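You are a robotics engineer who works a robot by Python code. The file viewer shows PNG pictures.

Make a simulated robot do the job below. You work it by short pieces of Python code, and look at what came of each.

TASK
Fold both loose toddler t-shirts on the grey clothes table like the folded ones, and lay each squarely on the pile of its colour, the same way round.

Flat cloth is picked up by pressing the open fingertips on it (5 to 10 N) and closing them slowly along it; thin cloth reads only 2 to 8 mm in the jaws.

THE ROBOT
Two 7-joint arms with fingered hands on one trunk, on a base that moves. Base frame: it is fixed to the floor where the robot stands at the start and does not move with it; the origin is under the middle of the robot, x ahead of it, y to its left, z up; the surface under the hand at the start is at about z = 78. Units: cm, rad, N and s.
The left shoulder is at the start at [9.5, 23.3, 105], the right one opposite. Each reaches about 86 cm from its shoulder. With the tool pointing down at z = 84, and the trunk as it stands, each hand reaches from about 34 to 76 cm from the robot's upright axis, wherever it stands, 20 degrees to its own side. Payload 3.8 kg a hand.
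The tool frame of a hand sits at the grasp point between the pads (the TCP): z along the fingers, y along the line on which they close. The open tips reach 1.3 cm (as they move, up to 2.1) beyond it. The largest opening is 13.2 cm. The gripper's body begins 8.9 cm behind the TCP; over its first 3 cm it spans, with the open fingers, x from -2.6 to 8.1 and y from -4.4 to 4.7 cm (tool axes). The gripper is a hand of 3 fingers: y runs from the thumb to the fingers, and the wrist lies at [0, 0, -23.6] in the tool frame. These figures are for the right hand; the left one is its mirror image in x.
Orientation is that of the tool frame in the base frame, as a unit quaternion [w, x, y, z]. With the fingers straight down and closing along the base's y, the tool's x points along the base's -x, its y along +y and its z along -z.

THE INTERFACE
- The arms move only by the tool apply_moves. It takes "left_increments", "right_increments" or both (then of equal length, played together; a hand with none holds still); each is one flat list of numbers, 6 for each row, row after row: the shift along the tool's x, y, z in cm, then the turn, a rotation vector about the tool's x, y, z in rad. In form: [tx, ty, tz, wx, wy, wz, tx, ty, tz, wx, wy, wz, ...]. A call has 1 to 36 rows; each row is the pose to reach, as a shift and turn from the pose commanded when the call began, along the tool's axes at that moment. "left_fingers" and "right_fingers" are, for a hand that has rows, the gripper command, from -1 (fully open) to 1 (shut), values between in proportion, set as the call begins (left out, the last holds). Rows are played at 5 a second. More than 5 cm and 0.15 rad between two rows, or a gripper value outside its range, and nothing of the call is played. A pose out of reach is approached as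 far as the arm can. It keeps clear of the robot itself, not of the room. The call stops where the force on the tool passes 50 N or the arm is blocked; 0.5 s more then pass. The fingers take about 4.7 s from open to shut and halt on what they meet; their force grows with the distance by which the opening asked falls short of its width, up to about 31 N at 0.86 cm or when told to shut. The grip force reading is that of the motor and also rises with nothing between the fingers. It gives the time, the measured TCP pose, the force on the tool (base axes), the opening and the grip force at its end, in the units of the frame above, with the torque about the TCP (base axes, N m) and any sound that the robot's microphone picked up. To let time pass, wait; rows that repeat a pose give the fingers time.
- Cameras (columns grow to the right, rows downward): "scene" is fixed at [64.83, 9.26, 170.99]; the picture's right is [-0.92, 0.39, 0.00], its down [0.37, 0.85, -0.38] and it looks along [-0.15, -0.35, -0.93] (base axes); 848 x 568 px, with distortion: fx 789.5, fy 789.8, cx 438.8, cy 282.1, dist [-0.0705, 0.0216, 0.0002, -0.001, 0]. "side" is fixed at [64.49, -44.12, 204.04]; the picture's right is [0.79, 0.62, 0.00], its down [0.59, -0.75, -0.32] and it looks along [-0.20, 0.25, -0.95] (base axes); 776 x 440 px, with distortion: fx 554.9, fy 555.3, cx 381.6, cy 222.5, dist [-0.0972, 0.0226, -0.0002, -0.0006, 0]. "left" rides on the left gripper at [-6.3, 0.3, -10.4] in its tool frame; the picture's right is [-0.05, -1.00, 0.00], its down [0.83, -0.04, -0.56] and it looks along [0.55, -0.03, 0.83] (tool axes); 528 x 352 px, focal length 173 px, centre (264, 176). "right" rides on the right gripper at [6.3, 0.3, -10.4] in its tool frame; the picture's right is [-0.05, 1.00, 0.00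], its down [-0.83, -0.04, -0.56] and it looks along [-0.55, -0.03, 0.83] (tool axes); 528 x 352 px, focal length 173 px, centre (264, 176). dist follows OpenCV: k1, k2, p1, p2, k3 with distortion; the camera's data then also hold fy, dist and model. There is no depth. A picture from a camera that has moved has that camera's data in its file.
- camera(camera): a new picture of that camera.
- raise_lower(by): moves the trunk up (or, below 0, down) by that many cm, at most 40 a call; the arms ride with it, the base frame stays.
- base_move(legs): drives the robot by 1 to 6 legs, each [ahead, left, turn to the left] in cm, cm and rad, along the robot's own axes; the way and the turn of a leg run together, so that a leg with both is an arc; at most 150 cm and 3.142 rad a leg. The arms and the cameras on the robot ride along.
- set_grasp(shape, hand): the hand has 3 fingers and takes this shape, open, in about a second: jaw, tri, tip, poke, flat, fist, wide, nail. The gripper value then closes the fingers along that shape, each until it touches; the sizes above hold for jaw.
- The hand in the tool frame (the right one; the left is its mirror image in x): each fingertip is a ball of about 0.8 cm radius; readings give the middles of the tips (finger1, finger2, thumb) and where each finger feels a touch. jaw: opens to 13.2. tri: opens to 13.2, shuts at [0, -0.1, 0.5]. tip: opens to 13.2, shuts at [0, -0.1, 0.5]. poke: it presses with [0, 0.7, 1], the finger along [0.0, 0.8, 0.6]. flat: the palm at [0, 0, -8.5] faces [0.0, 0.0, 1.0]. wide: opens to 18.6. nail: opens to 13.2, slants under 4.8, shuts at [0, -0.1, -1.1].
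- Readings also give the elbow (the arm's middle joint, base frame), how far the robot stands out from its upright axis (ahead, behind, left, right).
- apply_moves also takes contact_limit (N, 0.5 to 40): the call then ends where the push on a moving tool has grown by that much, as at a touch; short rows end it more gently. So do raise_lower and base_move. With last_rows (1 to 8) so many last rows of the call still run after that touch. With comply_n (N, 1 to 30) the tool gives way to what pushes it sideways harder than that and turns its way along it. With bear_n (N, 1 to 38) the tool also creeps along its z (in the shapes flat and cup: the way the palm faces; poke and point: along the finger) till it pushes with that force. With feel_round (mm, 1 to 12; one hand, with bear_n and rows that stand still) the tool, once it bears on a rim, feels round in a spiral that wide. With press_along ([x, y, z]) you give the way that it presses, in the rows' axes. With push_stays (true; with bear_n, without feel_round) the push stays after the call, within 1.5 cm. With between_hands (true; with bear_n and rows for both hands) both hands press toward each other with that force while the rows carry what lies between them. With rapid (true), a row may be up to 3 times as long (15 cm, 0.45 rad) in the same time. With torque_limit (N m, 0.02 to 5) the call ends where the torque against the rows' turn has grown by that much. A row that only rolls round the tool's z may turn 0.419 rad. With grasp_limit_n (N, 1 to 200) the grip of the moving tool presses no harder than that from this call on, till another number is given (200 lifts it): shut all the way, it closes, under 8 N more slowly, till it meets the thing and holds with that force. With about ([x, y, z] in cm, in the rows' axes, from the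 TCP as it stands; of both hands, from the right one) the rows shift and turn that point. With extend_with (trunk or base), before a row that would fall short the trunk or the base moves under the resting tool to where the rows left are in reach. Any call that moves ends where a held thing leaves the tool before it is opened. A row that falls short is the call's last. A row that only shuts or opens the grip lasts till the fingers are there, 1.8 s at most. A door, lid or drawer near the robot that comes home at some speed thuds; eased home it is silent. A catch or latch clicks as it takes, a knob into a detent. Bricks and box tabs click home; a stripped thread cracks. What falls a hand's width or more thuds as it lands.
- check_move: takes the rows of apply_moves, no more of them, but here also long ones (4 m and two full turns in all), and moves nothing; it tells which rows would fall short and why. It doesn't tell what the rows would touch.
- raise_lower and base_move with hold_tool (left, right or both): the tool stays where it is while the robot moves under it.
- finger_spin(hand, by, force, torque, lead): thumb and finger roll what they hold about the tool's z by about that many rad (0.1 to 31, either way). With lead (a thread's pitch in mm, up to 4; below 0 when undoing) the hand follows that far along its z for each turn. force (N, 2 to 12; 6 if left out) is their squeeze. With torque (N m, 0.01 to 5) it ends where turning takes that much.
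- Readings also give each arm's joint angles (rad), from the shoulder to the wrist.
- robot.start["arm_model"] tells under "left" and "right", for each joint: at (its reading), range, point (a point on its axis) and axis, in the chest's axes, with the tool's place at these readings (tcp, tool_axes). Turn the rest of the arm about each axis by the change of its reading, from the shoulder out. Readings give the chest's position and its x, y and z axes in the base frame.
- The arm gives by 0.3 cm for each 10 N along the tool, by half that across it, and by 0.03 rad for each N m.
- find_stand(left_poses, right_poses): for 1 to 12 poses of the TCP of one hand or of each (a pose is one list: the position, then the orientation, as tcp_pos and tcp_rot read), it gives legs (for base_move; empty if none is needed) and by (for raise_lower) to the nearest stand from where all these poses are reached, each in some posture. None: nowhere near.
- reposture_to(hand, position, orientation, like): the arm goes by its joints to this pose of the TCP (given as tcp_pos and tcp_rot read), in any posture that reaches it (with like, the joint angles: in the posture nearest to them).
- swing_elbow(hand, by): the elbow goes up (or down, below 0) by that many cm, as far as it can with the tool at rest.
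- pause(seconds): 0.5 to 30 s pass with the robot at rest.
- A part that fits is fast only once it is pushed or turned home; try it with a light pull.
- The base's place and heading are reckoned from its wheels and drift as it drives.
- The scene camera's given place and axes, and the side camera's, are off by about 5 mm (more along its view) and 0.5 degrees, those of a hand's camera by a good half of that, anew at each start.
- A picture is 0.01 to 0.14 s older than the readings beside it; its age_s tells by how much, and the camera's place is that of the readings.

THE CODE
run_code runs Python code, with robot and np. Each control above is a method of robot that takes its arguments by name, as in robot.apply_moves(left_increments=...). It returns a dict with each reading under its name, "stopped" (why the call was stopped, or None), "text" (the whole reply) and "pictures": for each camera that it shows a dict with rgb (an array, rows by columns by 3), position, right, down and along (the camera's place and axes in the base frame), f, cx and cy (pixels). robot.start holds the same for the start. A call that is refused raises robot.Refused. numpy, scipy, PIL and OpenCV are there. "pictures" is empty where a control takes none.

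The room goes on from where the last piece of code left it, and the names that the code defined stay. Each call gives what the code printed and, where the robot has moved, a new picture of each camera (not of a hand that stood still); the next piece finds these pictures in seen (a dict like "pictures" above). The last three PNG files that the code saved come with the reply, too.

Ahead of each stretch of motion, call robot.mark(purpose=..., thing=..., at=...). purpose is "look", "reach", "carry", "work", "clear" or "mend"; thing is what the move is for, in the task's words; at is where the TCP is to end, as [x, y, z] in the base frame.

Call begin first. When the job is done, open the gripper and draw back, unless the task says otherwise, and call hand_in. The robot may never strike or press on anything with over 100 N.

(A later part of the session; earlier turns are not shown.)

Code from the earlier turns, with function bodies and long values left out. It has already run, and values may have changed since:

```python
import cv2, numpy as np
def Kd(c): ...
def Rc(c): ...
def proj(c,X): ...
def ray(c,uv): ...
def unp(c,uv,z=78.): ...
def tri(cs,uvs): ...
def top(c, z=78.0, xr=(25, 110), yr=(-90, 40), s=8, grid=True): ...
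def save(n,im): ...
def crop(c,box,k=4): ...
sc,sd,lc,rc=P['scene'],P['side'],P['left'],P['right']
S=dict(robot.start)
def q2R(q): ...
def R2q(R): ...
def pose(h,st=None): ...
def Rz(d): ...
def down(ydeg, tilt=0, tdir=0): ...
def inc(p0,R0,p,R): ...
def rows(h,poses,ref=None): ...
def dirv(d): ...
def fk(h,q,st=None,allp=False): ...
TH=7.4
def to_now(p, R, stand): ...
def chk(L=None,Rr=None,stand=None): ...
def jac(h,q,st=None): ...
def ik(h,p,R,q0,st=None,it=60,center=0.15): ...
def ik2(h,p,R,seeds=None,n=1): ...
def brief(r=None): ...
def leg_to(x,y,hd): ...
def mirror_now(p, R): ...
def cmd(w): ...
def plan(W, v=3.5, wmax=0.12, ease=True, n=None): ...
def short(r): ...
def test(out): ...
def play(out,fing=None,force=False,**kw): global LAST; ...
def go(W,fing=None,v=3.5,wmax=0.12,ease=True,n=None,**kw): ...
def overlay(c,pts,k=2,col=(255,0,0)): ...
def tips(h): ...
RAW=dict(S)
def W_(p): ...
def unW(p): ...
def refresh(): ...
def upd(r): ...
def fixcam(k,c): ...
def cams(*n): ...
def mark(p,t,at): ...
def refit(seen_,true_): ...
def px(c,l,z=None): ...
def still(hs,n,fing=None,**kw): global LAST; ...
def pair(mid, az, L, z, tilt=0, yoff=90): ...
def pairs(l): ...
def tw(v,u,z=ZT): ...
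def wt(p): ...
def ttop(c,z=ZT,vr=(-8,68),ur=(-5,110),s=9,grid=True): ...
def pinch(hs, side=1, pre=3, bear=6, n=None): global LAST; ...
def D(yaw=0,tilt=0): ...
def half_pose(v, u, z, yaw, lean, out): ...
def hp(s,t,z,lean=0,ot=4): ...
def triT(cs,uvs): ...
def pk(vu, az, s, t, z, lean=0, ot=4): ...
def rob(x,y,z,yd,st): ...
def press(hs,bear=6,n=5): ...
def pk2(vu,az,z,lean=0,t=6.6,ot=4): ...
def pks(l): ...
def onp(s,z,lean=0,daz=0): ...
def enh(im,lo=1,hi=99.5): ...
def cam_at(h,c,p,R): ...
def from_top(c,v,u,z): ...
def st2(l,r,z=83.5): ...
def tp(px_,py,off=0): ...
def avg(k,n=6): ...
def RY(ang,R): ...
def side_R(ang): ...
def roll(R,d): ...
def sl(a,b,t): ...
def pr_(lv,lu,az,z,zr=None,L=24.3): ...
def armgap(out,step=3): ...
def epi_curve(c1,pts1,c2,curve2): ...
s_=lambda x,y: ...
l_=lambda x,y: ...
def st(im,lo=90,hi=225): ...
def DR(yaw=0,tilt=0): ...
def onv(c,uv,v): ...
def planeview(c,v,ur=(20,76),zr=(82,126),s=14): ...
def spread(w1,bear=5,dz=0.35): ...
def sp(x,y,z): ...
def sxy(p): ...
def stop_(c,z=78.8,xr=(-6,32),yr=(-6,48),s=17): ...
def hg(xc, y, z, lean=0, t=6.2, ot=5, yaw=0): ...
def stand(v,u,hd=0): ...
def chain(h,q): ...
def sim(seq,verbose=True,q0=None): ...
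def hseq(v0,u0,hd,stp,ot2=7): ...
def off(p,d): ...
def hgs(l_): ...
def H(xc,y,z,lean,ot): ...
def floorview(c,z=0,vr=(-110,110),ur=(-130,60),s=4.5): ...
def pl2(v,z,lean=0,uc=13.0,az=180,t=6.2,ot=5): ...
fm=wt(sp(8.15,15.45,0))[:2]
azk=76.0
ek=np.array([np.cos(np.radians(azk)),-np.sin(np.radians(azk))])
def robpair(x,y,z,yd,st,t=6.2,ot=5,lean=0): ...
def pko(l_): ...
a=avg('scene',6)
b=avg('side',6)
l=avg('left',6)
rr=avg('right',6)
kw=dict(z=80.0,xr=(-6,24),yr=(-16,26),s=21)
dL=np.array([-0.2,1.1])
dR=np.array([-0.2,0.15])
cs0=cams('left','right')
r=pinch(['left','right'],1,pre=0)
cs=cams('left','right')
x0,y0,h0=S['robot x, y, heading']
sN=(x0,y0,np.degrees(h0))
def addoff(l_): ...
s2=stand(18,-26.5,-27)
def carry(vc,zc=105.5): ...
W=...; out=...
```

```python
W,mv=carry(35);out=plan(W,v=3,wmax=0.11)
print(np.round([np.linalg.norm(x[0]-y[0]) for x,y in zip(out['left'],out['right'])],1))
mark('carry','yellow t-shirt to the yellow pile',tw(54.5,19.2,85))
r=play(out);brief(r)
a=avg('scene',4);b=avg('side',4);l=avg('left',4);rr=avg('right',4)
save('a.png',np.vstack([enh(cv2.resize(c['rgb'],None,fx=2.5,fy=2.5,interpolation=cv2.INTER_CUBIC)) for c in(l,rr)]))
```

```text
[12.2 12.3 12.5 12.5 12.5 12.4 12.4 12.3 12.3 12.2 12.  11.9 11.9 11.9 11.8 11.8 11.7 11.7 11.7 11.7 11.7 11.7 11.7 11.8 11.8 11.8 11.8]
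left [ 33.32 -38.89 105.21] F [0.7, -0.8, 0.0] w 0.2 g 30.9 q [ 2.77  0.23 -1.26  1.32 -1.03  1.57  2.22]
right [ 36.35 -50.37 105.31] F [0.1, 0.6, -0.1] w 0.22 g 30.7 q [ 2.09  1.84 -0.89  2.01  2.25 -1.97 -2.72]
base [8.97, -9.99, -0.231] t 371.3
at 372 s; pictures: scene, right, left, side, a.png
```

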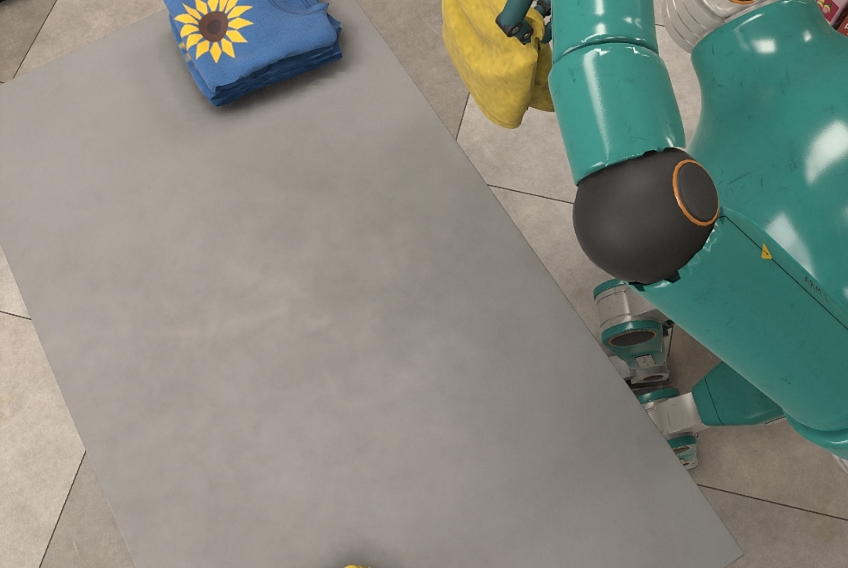

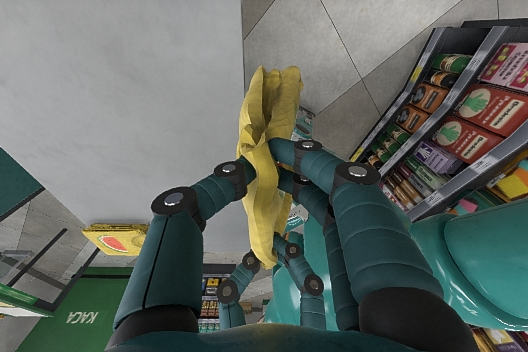

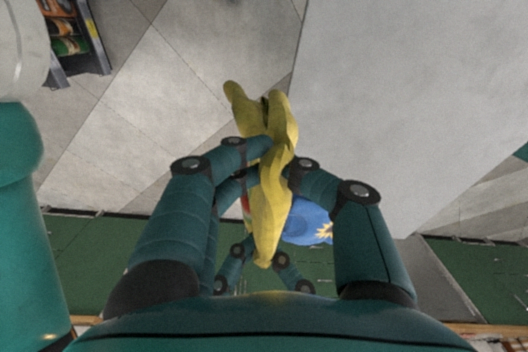

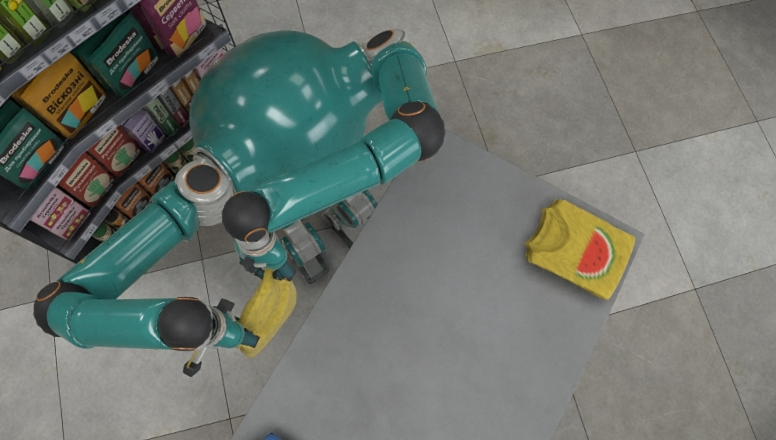

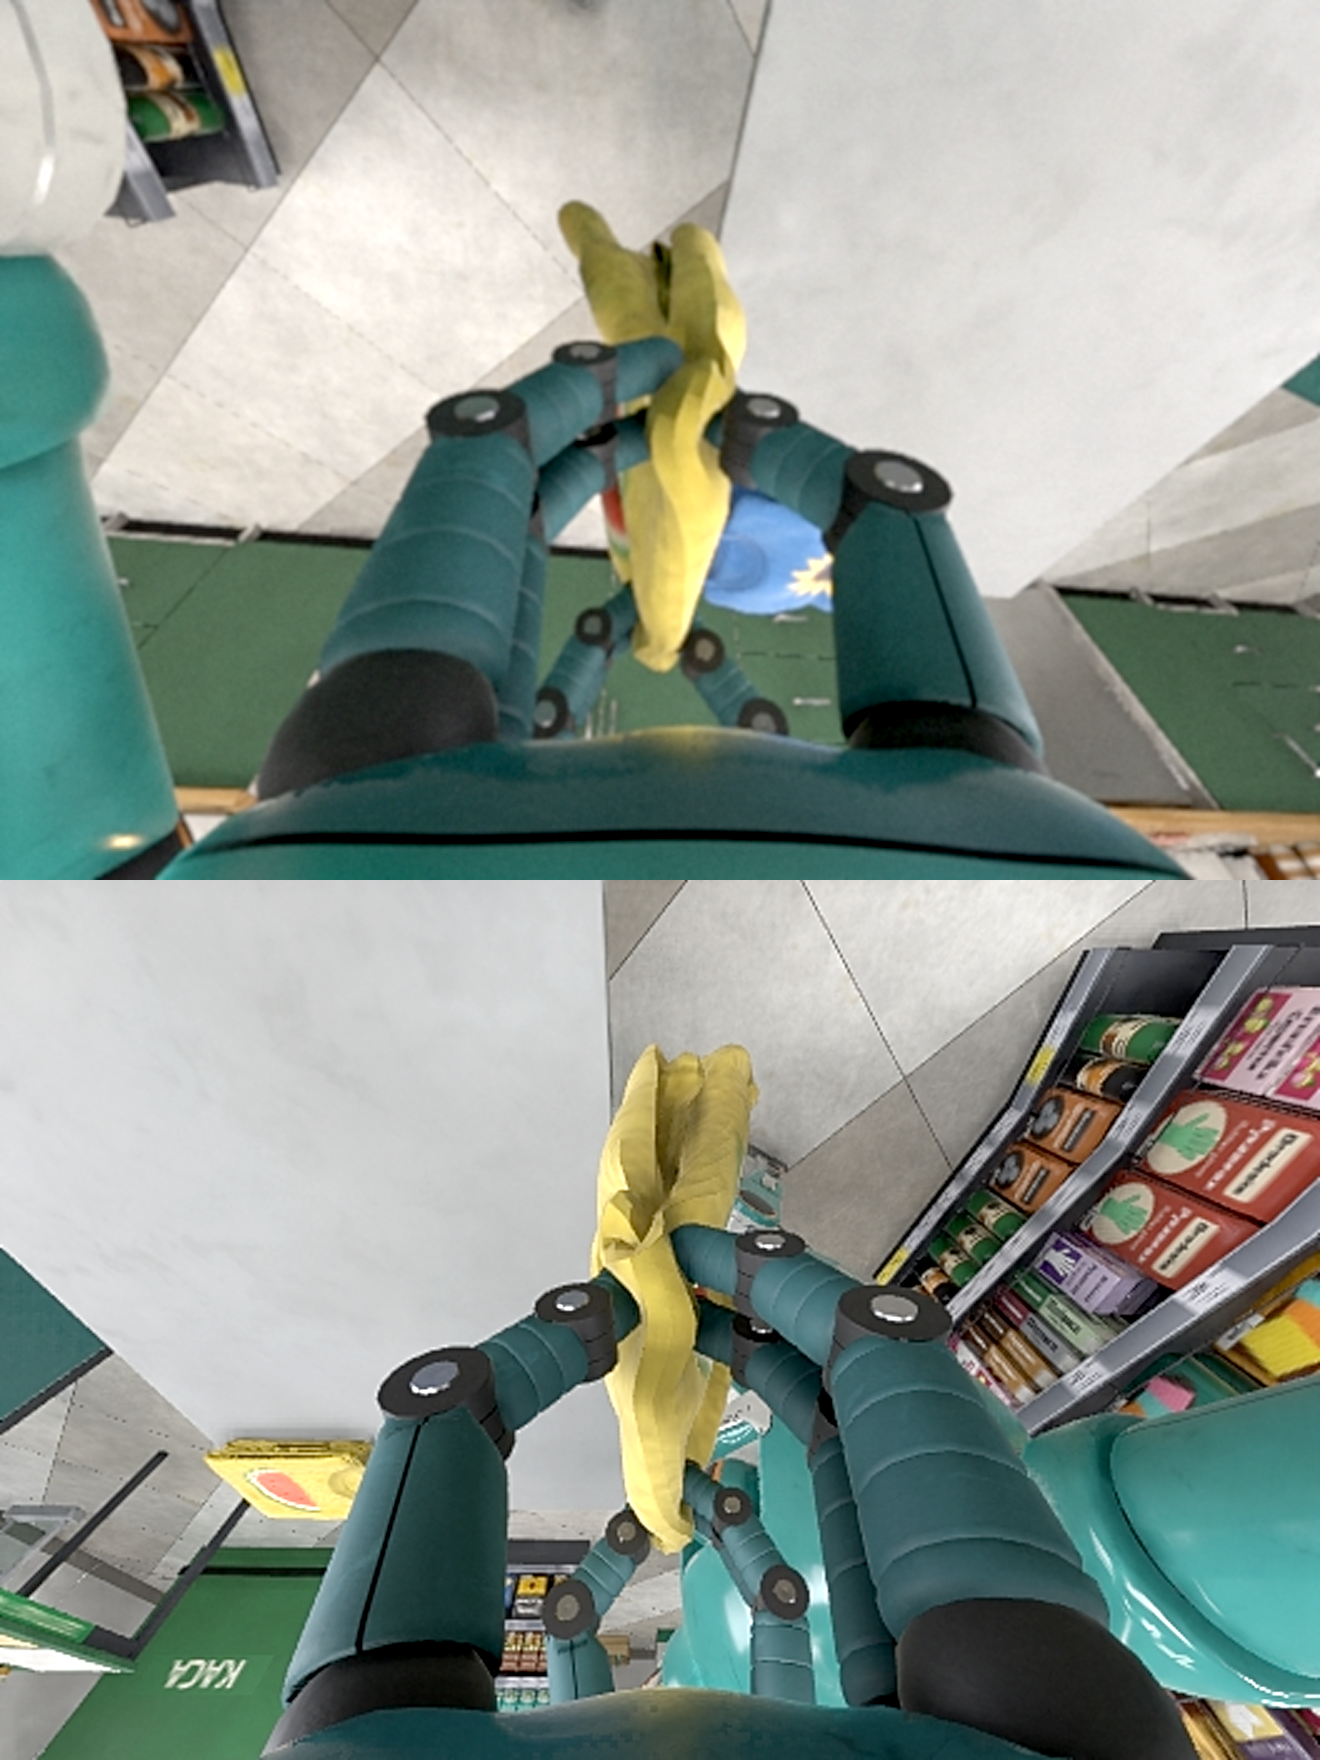

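```python
print(wt(np.array(S['right_elbow'])),RAW['stands out'])
def legs_via(sts):
    x0,y0,h0=S['robot x, y, heading'];cur=(x0,y0,np.degrees(h0));L=[]
    for st_ in sts:
        th=np.radians(st_[2]-cur[2]);d=Rz(-cur[2]).apply([st_[0]-cur[0],st_[1]-cur[1],0])[:2]
        if abs(th)>1e-4:
            V=np.array([[np.sin(th),-(1-np.cos(th))],[1-np.cos(th),np.sin(th)]])/th;d=np.linalg.solve(V,d)
        L.append([float(d[0]),float(d[1]),float(th)]);cur=st_
    return L
lg=legs_via([stand(-27,-11,-27),stand(-11,-27.5,-27),stand(18,-27,-27)]);print(np.round(lg,2))
r=upd(robot.base_move(legs=lg));brief(r)
a=avg('scene',4);b=avg('side',8);l=avg('left',6);rr=avg('right',6)
print(wt(pose('left')[0]),wt(pose('right')[0]))
save('a.png',np.hstack([ttop(c,78,(-8,68),(-12,40),12) for c in(b,l,rr)]))
```

```text
[-28.11  82.1  114.68] [42.0, 28.0, 31.0, 60.0]
[[-15.75  33.24  -0.11]
 [  6.77  21.97   0.  ]
 [ 26.07  12.72   0.  ]]
STOPPED stopped in leg 1: the robot was blocked (the scanner: something stands in the base's way); the commanded pose is now the measured one
left [ 29.62 -27.01 105.21] F [1.0, -1.2, 0.1] w 0.2 g 31.0 q [ 2.77  0.23 -1.26  1.32 -1.03  1.57  2.22]
right [ 32.21 -38.65 105.32] F [0.2, 0.4, 0.0] w 0.22 g 31.0 q [ 2.09  1.83 -0.89  2.01  2.25 -1.97 -2.72]
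base [6.17, 2.62, -0.269] t 377.8
[ -7.73  45.3  105.21] [ -6.66  57.16 105.32]
at 378 s; pictures: scene, right, left, side, a.png
```

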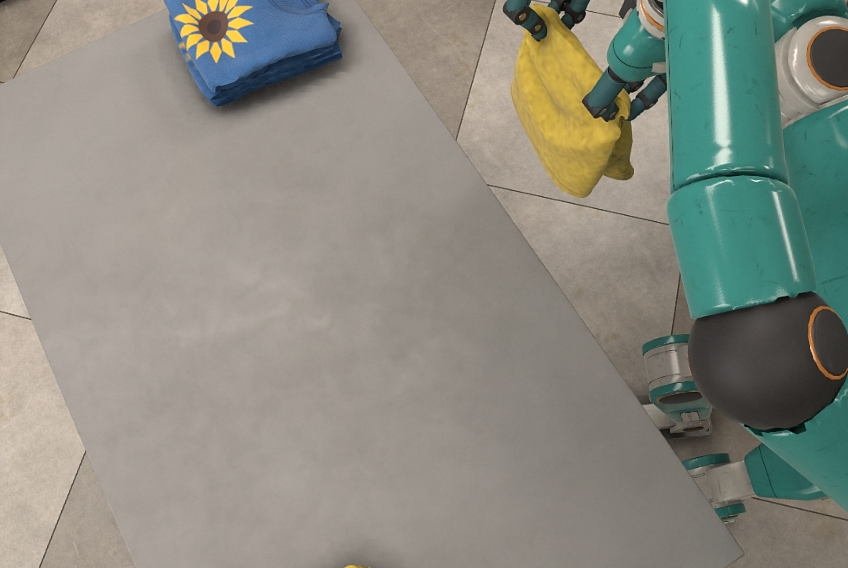

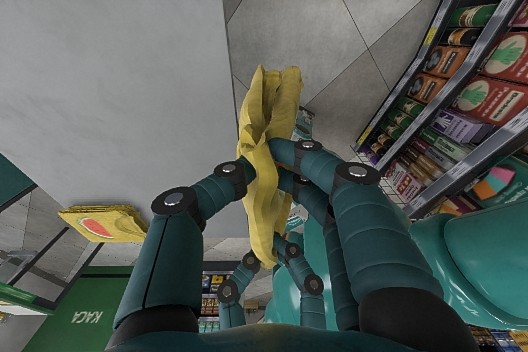

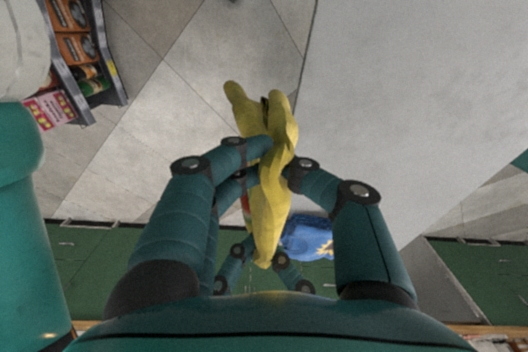

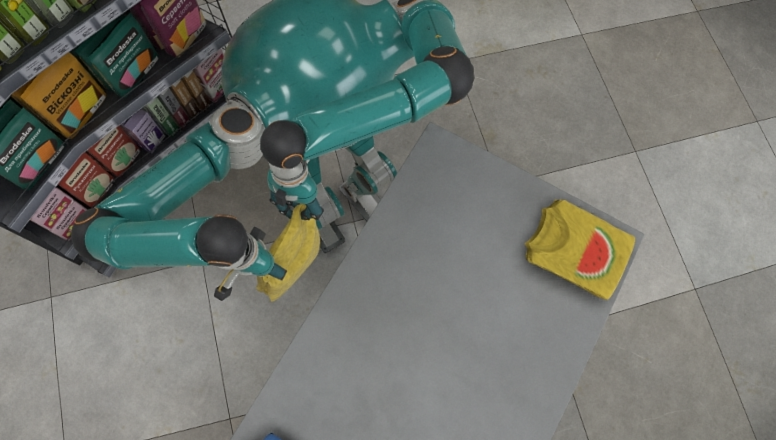

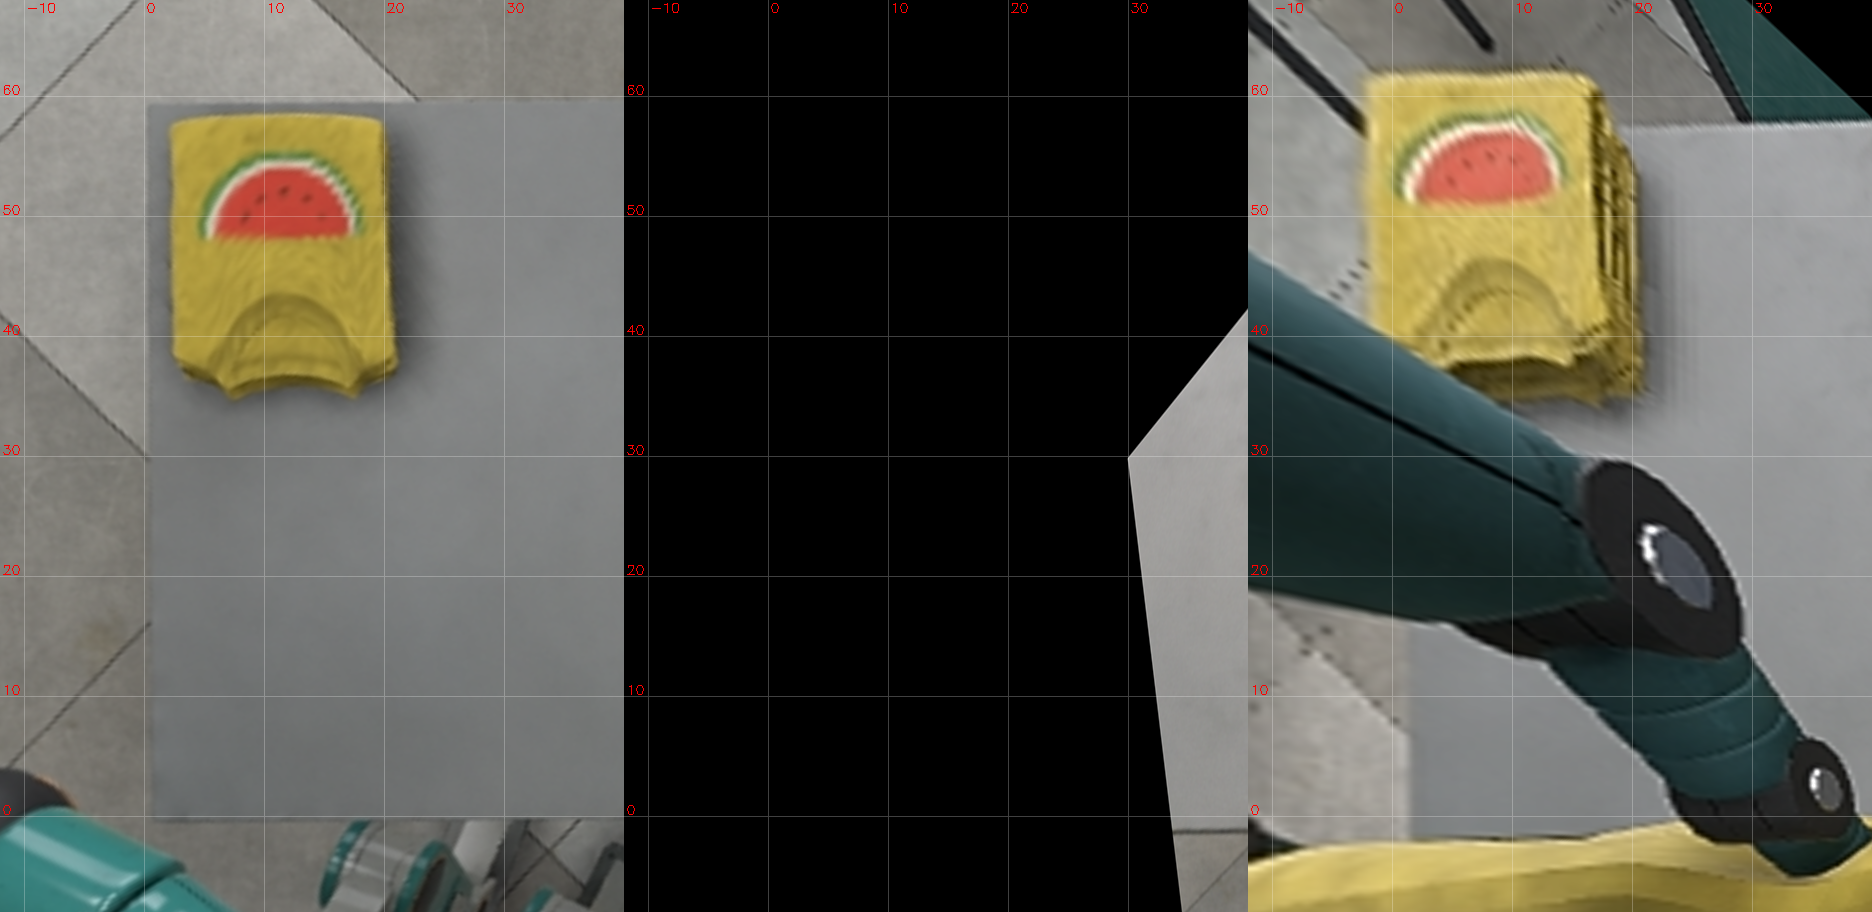

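```python
print(np.round(wt(np.array([*S['robot x, y, heading'][:2],0])),1),np.degrees(S['robot x, y, heading'][2])-TH)
print(r['text'][:400]); print([k for k in r if k not in RAW], r.get('sound'))
a=avg('scene',8)
save('a.png',np.hstack([enh(crop(a,(600,300,848,568),4)),cv2.resize(enh(crop(b,(260,110,440,290),6)),(1072,1072))[:, :1000]]))
save('b.png',np.hstack([enh(crop(sc,(560,230,848,568),3)),cv2.resize(enh(crop(sd,(260,90,460,290),5)),(1014,1014))]))
save('c.png',enh(cv2.resize(rr['rgb'],None,fx=3,fy=3,interpolation=cv2.INTER_CUBIC)))
```

```text
[-27.2  12.9   0. ] -22.812564689019148
time: 377.8
left_tcp_pos: [29.5, -26.59, 105.21]
left_tcp_rot: [0.037, 0.764, -0.643, 0.044]
left_wrist_force: [1.0, -1.2, 0.1]
left_ft_torque: [0.05, 0.14, -0.07]
left_width: 0.2
left_gripper_force: 31.0
left_shape: jaw
left_fingertips: [[-1.2, 0.47, 0.39], [1.23, 0.57, 0.51], [-0.04, -1.06, 0.44]]
left_joint angles: [2.768, 0.234, -1.264, 1.325, -1.033, 1.573, 2.218]
left_elbow: [40.48, 3.3, 124
[] None
at 378 s; pictures: a.png, b.png, c.png
```

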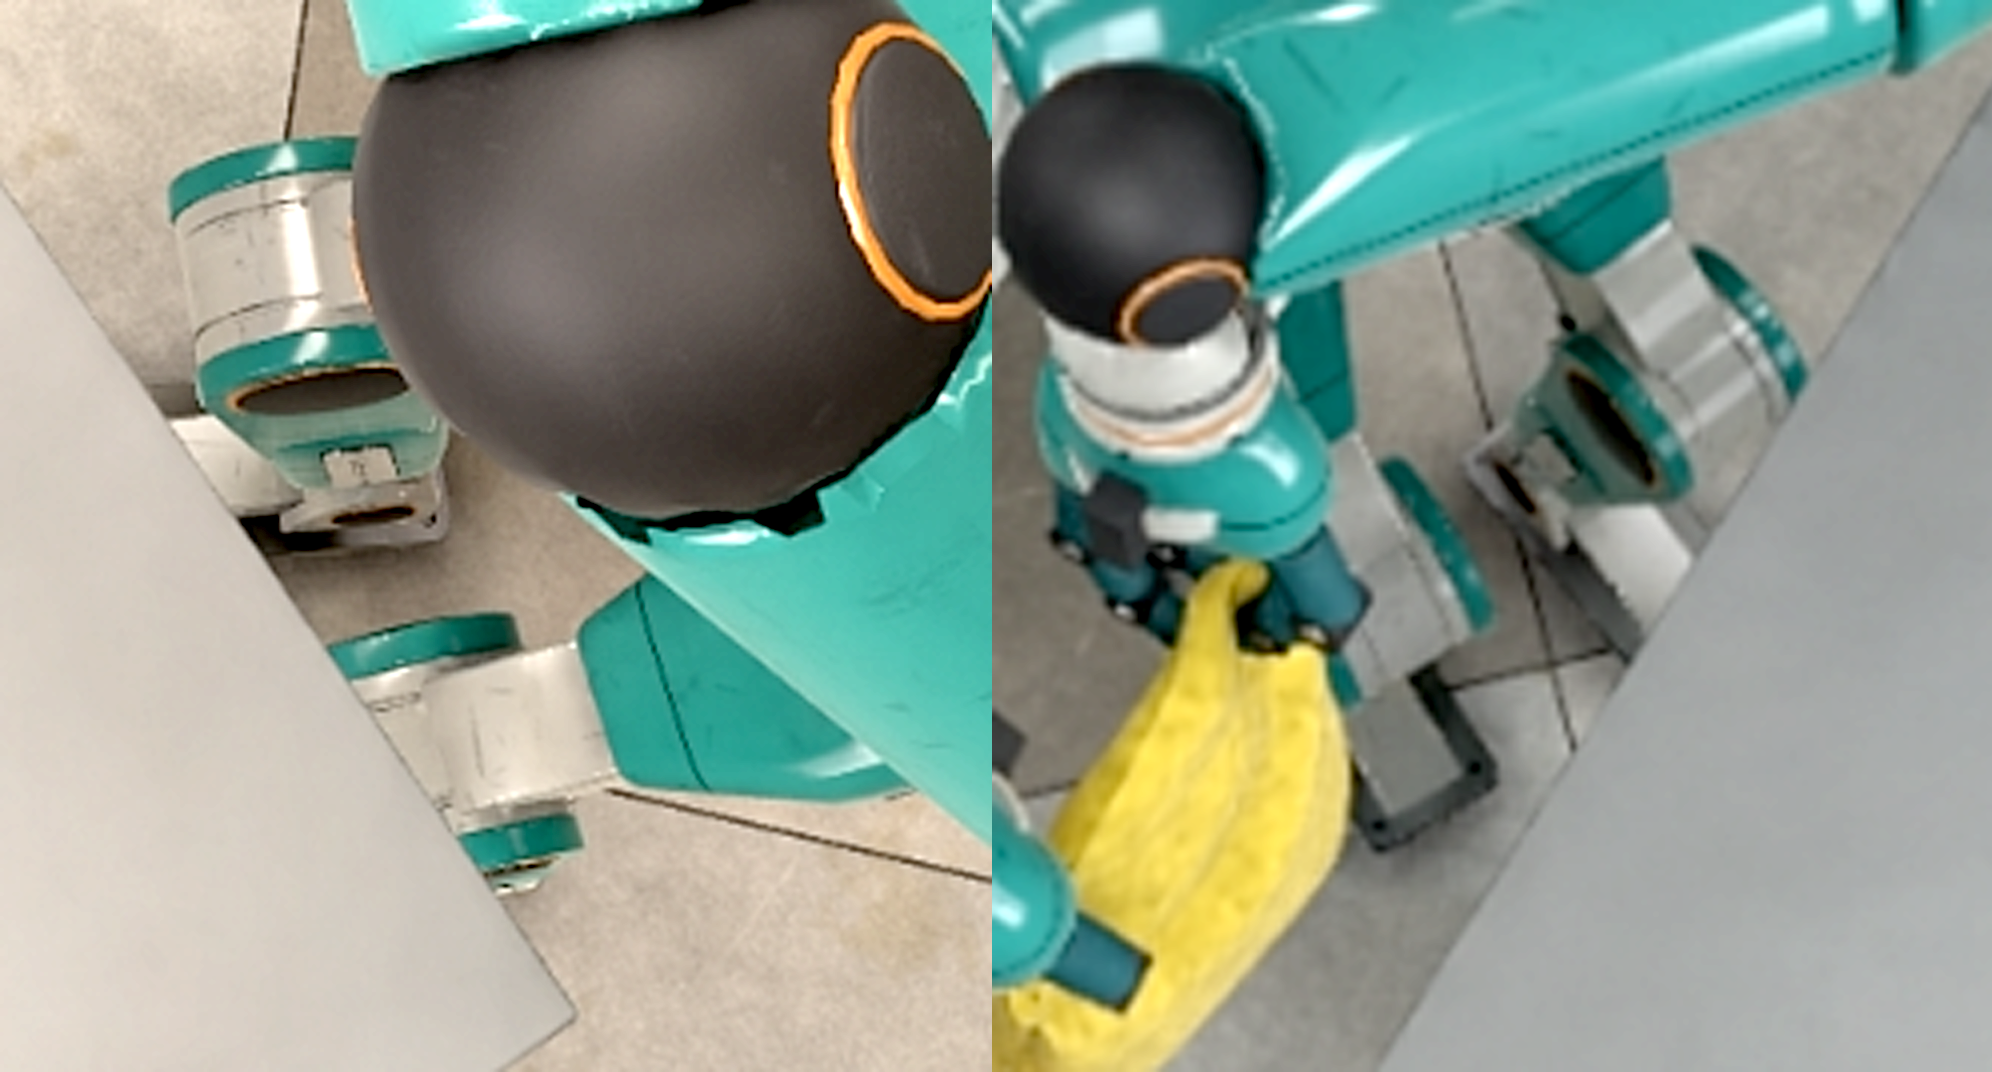

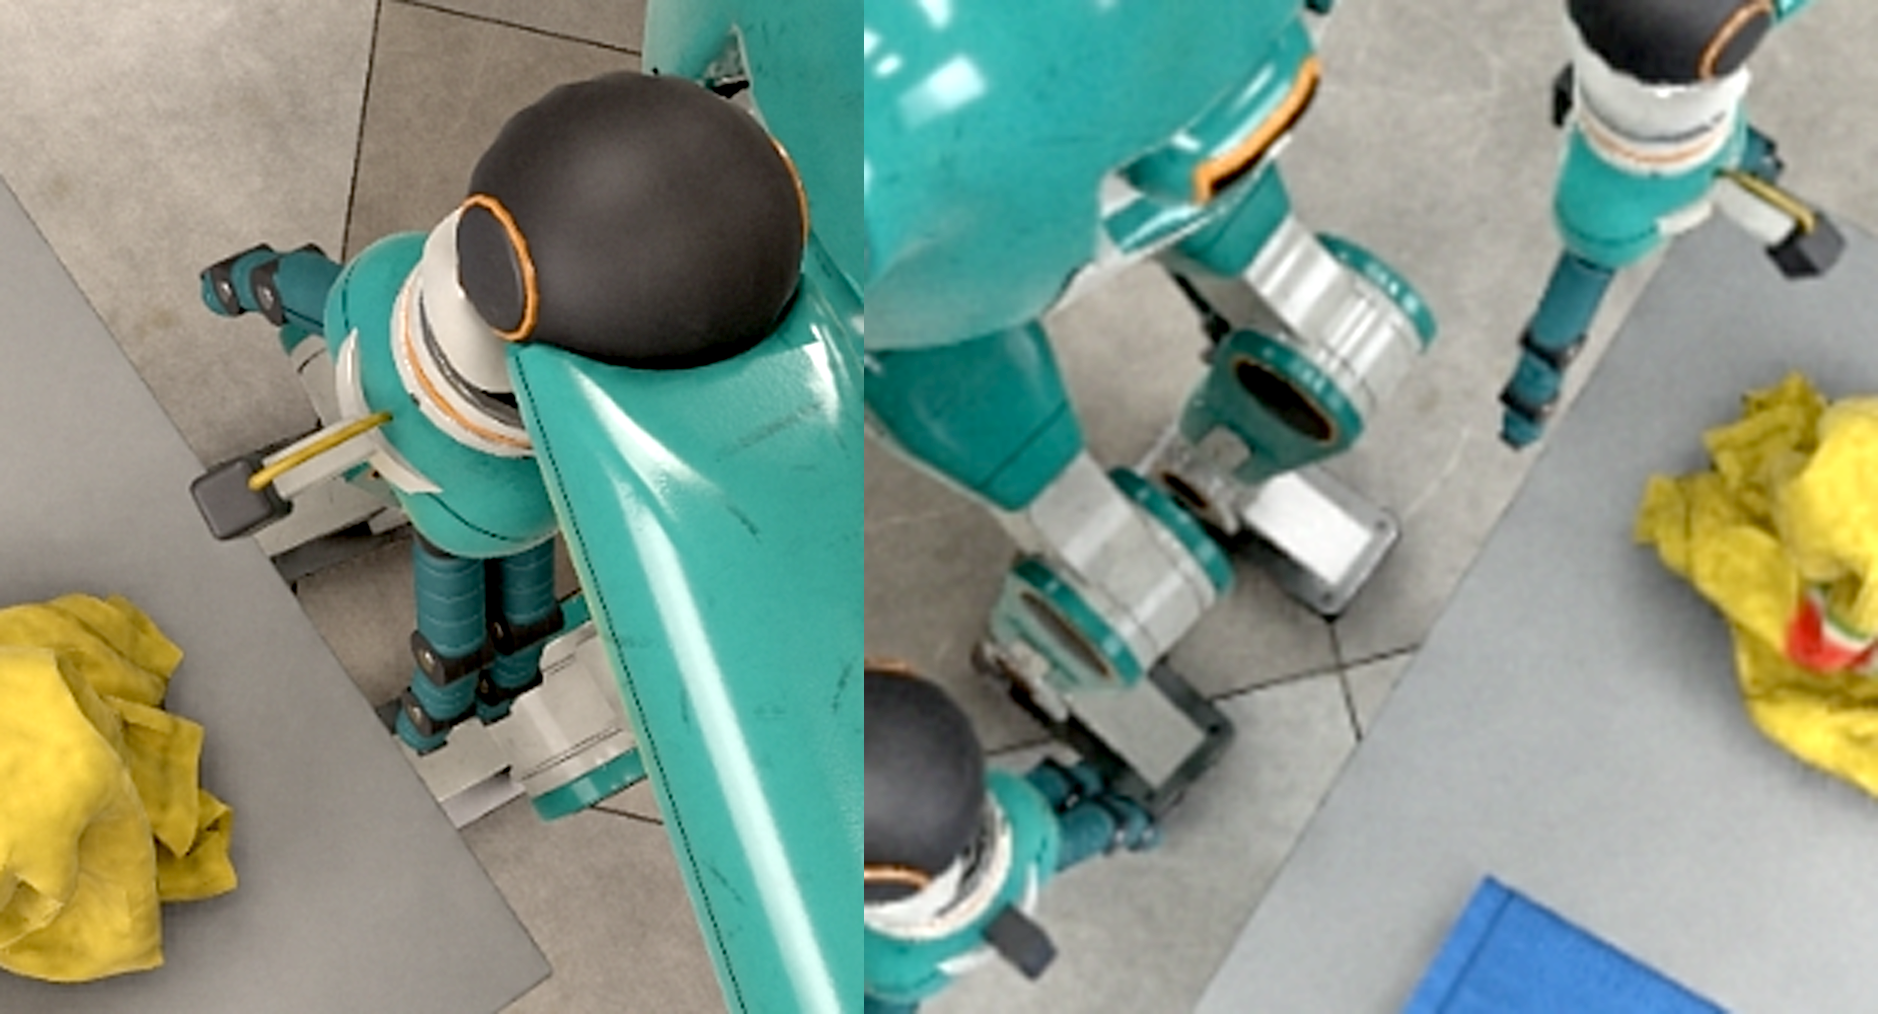

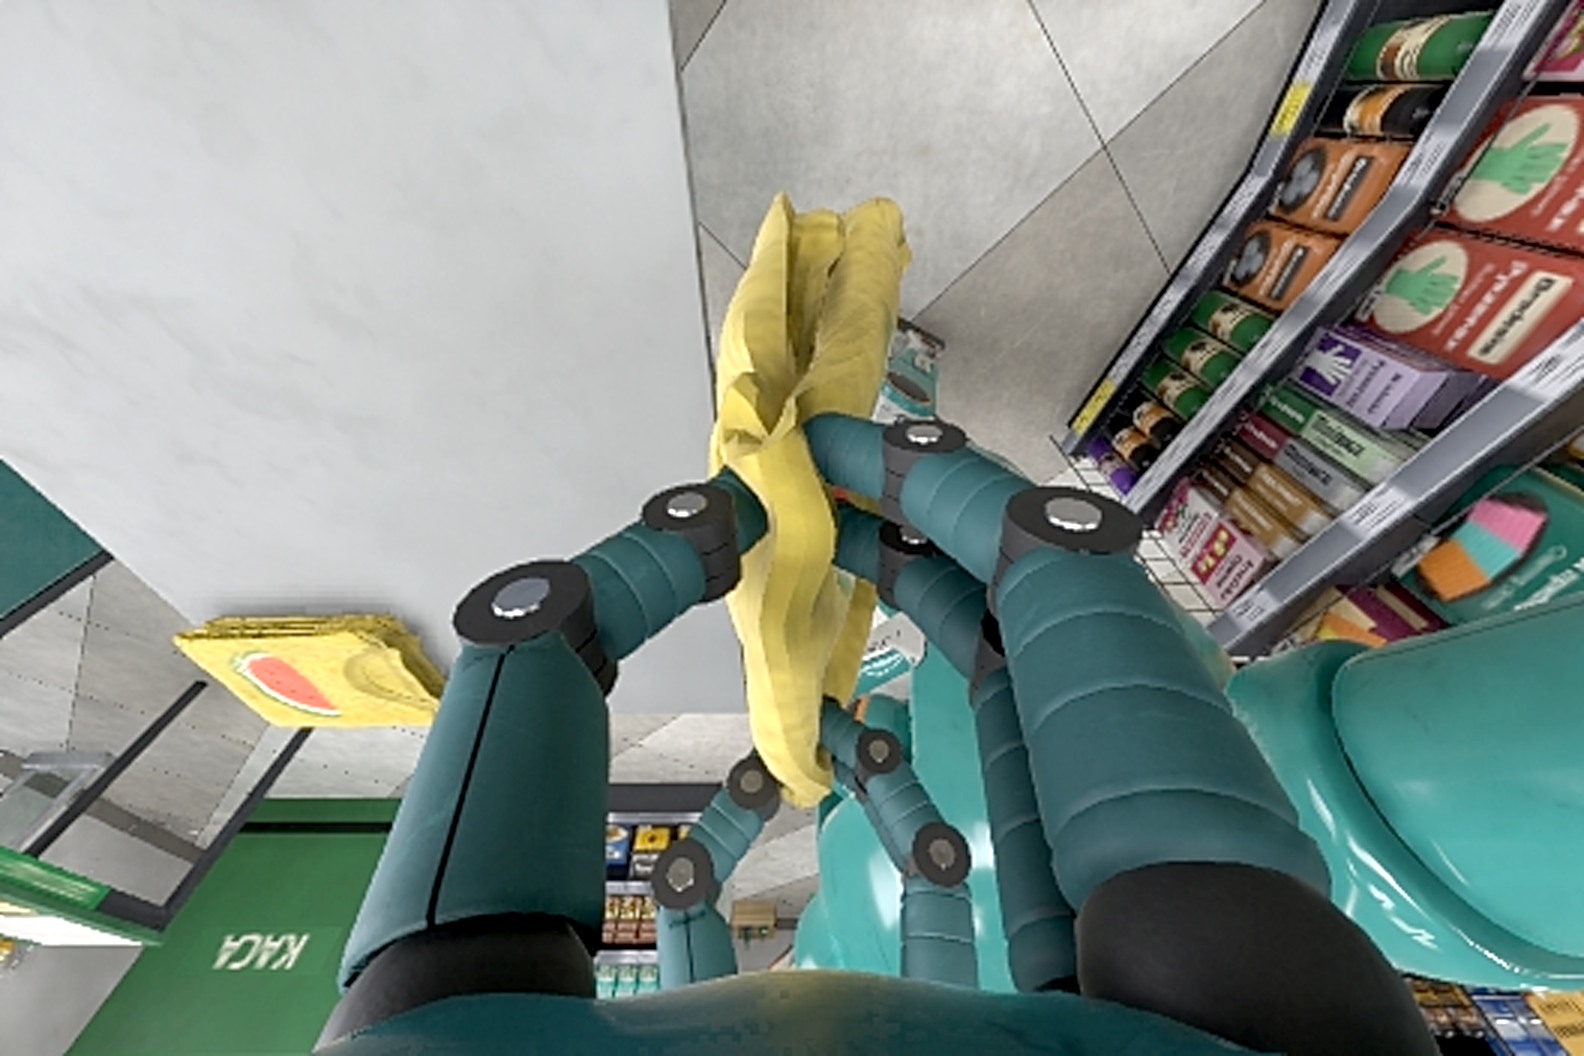

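```python
print(triT([b,rr],[(120,252),(355,148)]))
for z in(0,10): print(z,[np.round(wt(p)[:2]).tolist() for p in px(sd,[(108,275),(247,80),(180,180)],z)],[np.round(wt(p)[:2]).tolist() for p in px(rr,[(355,148),(400,75),(430,15)],z)])
save('a.png',np.hstack([ttop(sd,5,(-110,30),(-60,110),5.5),ttop(rr,5,(-110,30),(-60,110),5.5)]))
print(r['text'][-700:])
```

```text
(array([-11.6 ,  67.47, 122.93]), array([8.66, 8.66]))
0 [[-90.0, 80.0], [-93.0, -18.0], [-89.0, 34.0]] [[-79.0, -3.0], [-87.0, 46.0], [-88.0, 72.0]]
10 [[-84.0, 80.0], [-87.0, -14.0], [-84.0, 36.0]] [[-72.0, 3.0], [-80.0, 48.0], [-81.0, 71.0]]
0.2, 0.4, 0.0]
right_ft_torque: [0.05, 0.04, -0.06]
right_width: 0.22
right_gripper_force: 31.0
right_shape: jaw
right_fingertips: [[1.25, 0.72, 0.49], [-1.2, 0.82, 0.53], [-0.04, -1.21, 0.38]]
right_joint angles: [2.093, 1.834, -0.887, 2.007, 2.246, -1.97, -2.717]
right_elbow: [8.71, -52.5, 114.7]
trunk travel left (down, up): [-34.1, 14.0]
robot x, y, heading: [6.77, 3.6, -0.293]
stands out: [42.0, 28.0, 31.0, 60.0]
chest position: [11.66, 2.03, 104.05]
chest axes: [[0.8313, -0.2495, -0.4967], [0.2875, 0.9578, 0.0], [0.4757, -0.1428, 0.8679]]
stops so far: 1
stopped in leg 1: the robot was blocked (the scanner: something stands in the base's way); the commanded pose is now the measured one
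at 378 s; pictures: a.png
```

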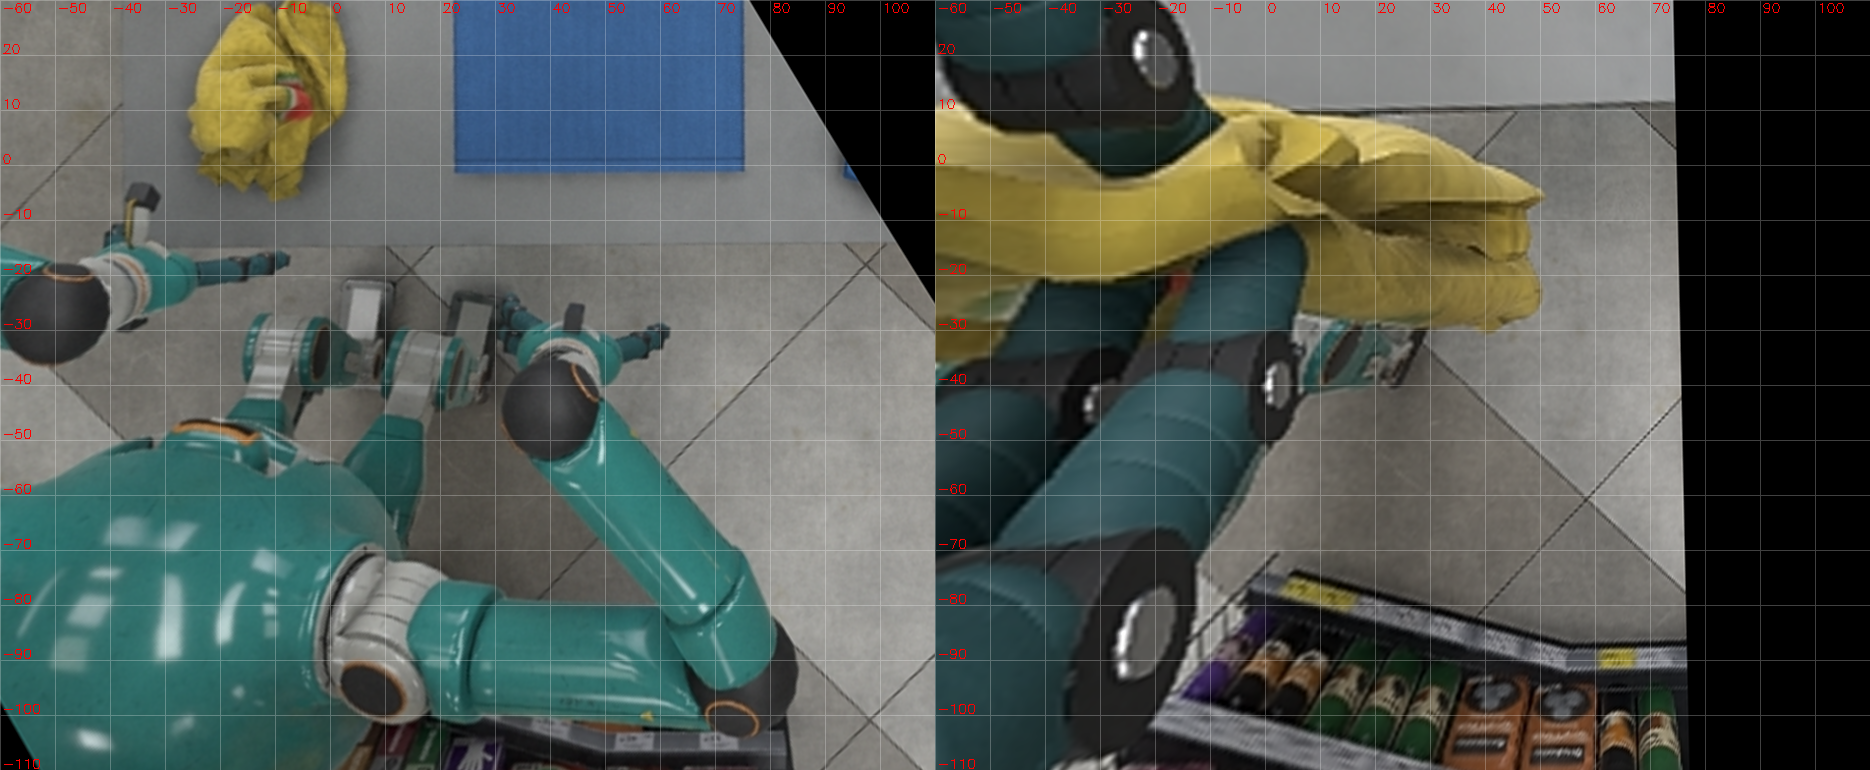

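```python
lg=legs_via([stand(-31.5,11,-6),stand(-31,-18,-6),stand(-15,-36,-12),stand(8,-35,-27),stand(20,-27.5,-27)]);print(np.round(lg,2))
mark('carry','yellow t-shirt to the yellow pile',tw(54.5,19.2,85))
r=upd(robot.base_move(legs=lg));brief(r)
print(np.round(wt(np.array([*S['robot x, y, heading'][:2],0])),1),np.degrees(S['robot x, y, heading'][2])-TH)
a=avg('scene',4);b=avg('side',8);l=avg('left',6);rr=avg('right',6)
print(wt(pose('left')[0]),wt(pose('right')[0]))
save('a.png',np.hstack([ttop(c,78,(-8,68),(-12,40),12) for c in(b,l,rr)]))
```

```text
[[-4.68  0.75  0.29]
 [-2.53 28.89  0.  ]
 [12.99 20.29 -0.1 ]
 [22.08  6.75 -0.26]
 [14.1  -1.23  0.  ]]
left [ 68.48  16.81 105.19] F [0.6, -1.4, -0.1] w 0.2 g 31.5 q [ 2.77  0.23 -1.26  1.32 -1.03  1.57  2.22]
right [ 70.04   4.99 105.29] F [0.3, 0.4, 0.0] w 0.22 g 31.2 q [ 2.09  1.83 -0.89  2.01  2.25 -1.97 -2.72]
base [48.19, 48.16, -0.354] t 386.6
[ 20.4 -26.9   0. ] -27.682705947631142
[ 36.45   6.84 105.19] [ 36.48  18.76 105.29]
at 388 s; pictures: scene, right, left, side, a.png
```

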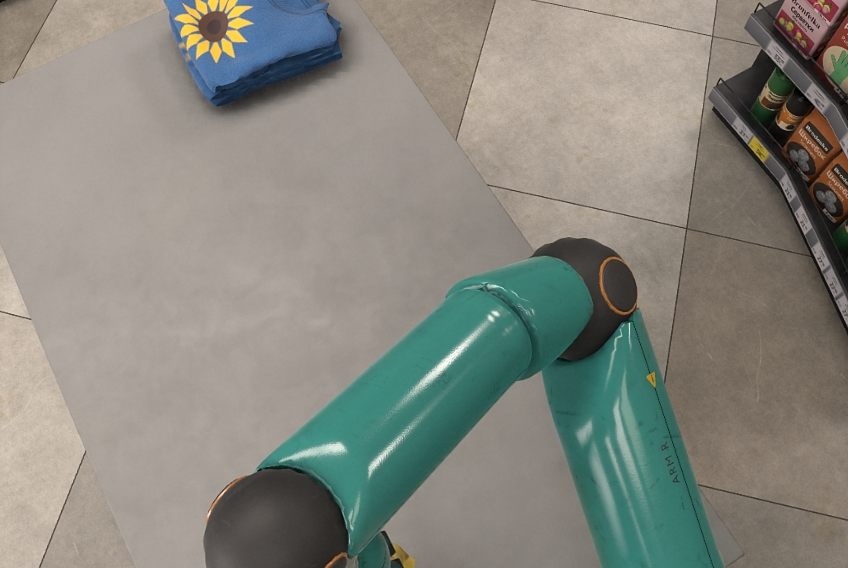

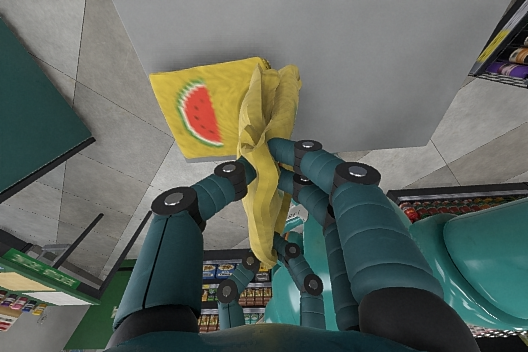

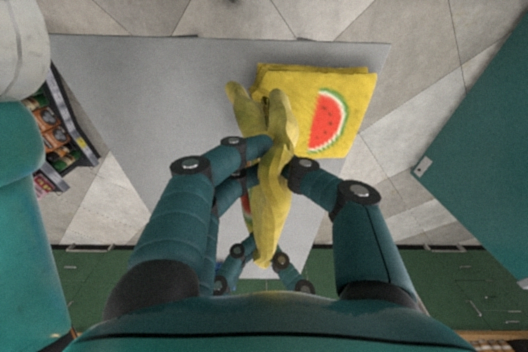

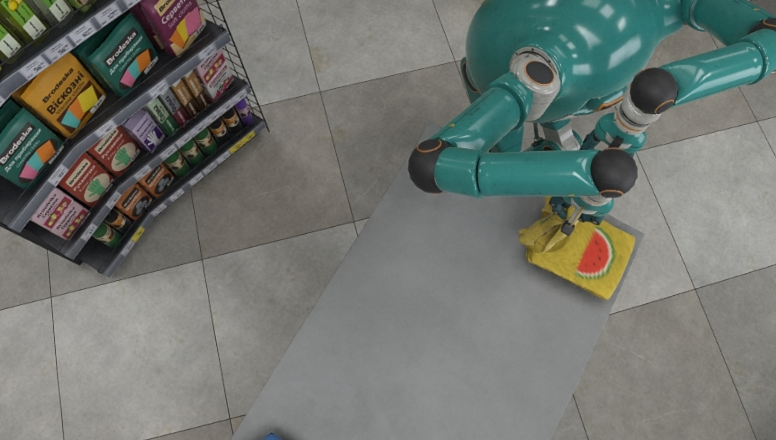

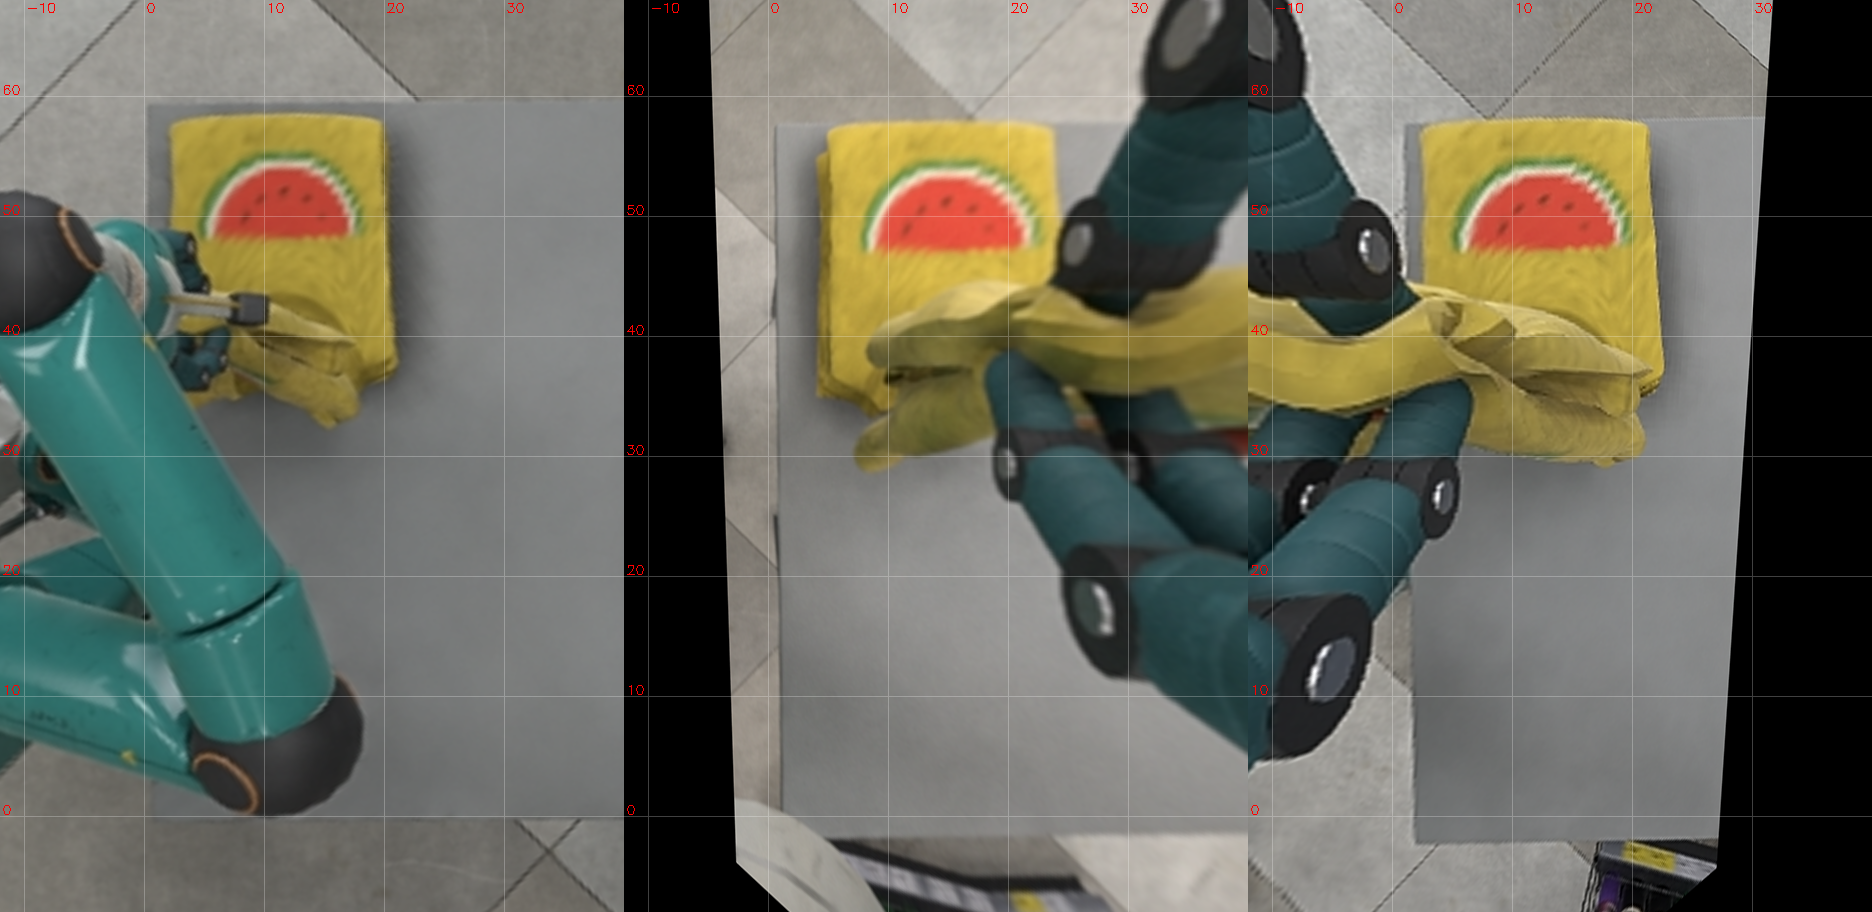

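```python
l=avg('left',14);rr=avg('right',14);b=avg('side',10)
save('a.png',np.hstack([enh(ttop(c,81.8,(26,62),(-2,28),21)) for c in(b,l,rr)]))
save('b.png',np.hstack([enh(crop(l,(210,40,400,180),5)),enh(crop(rr,(135,40,325,180),5))]))
```

```text
at 388 s; pictures: a.png, b.png
```

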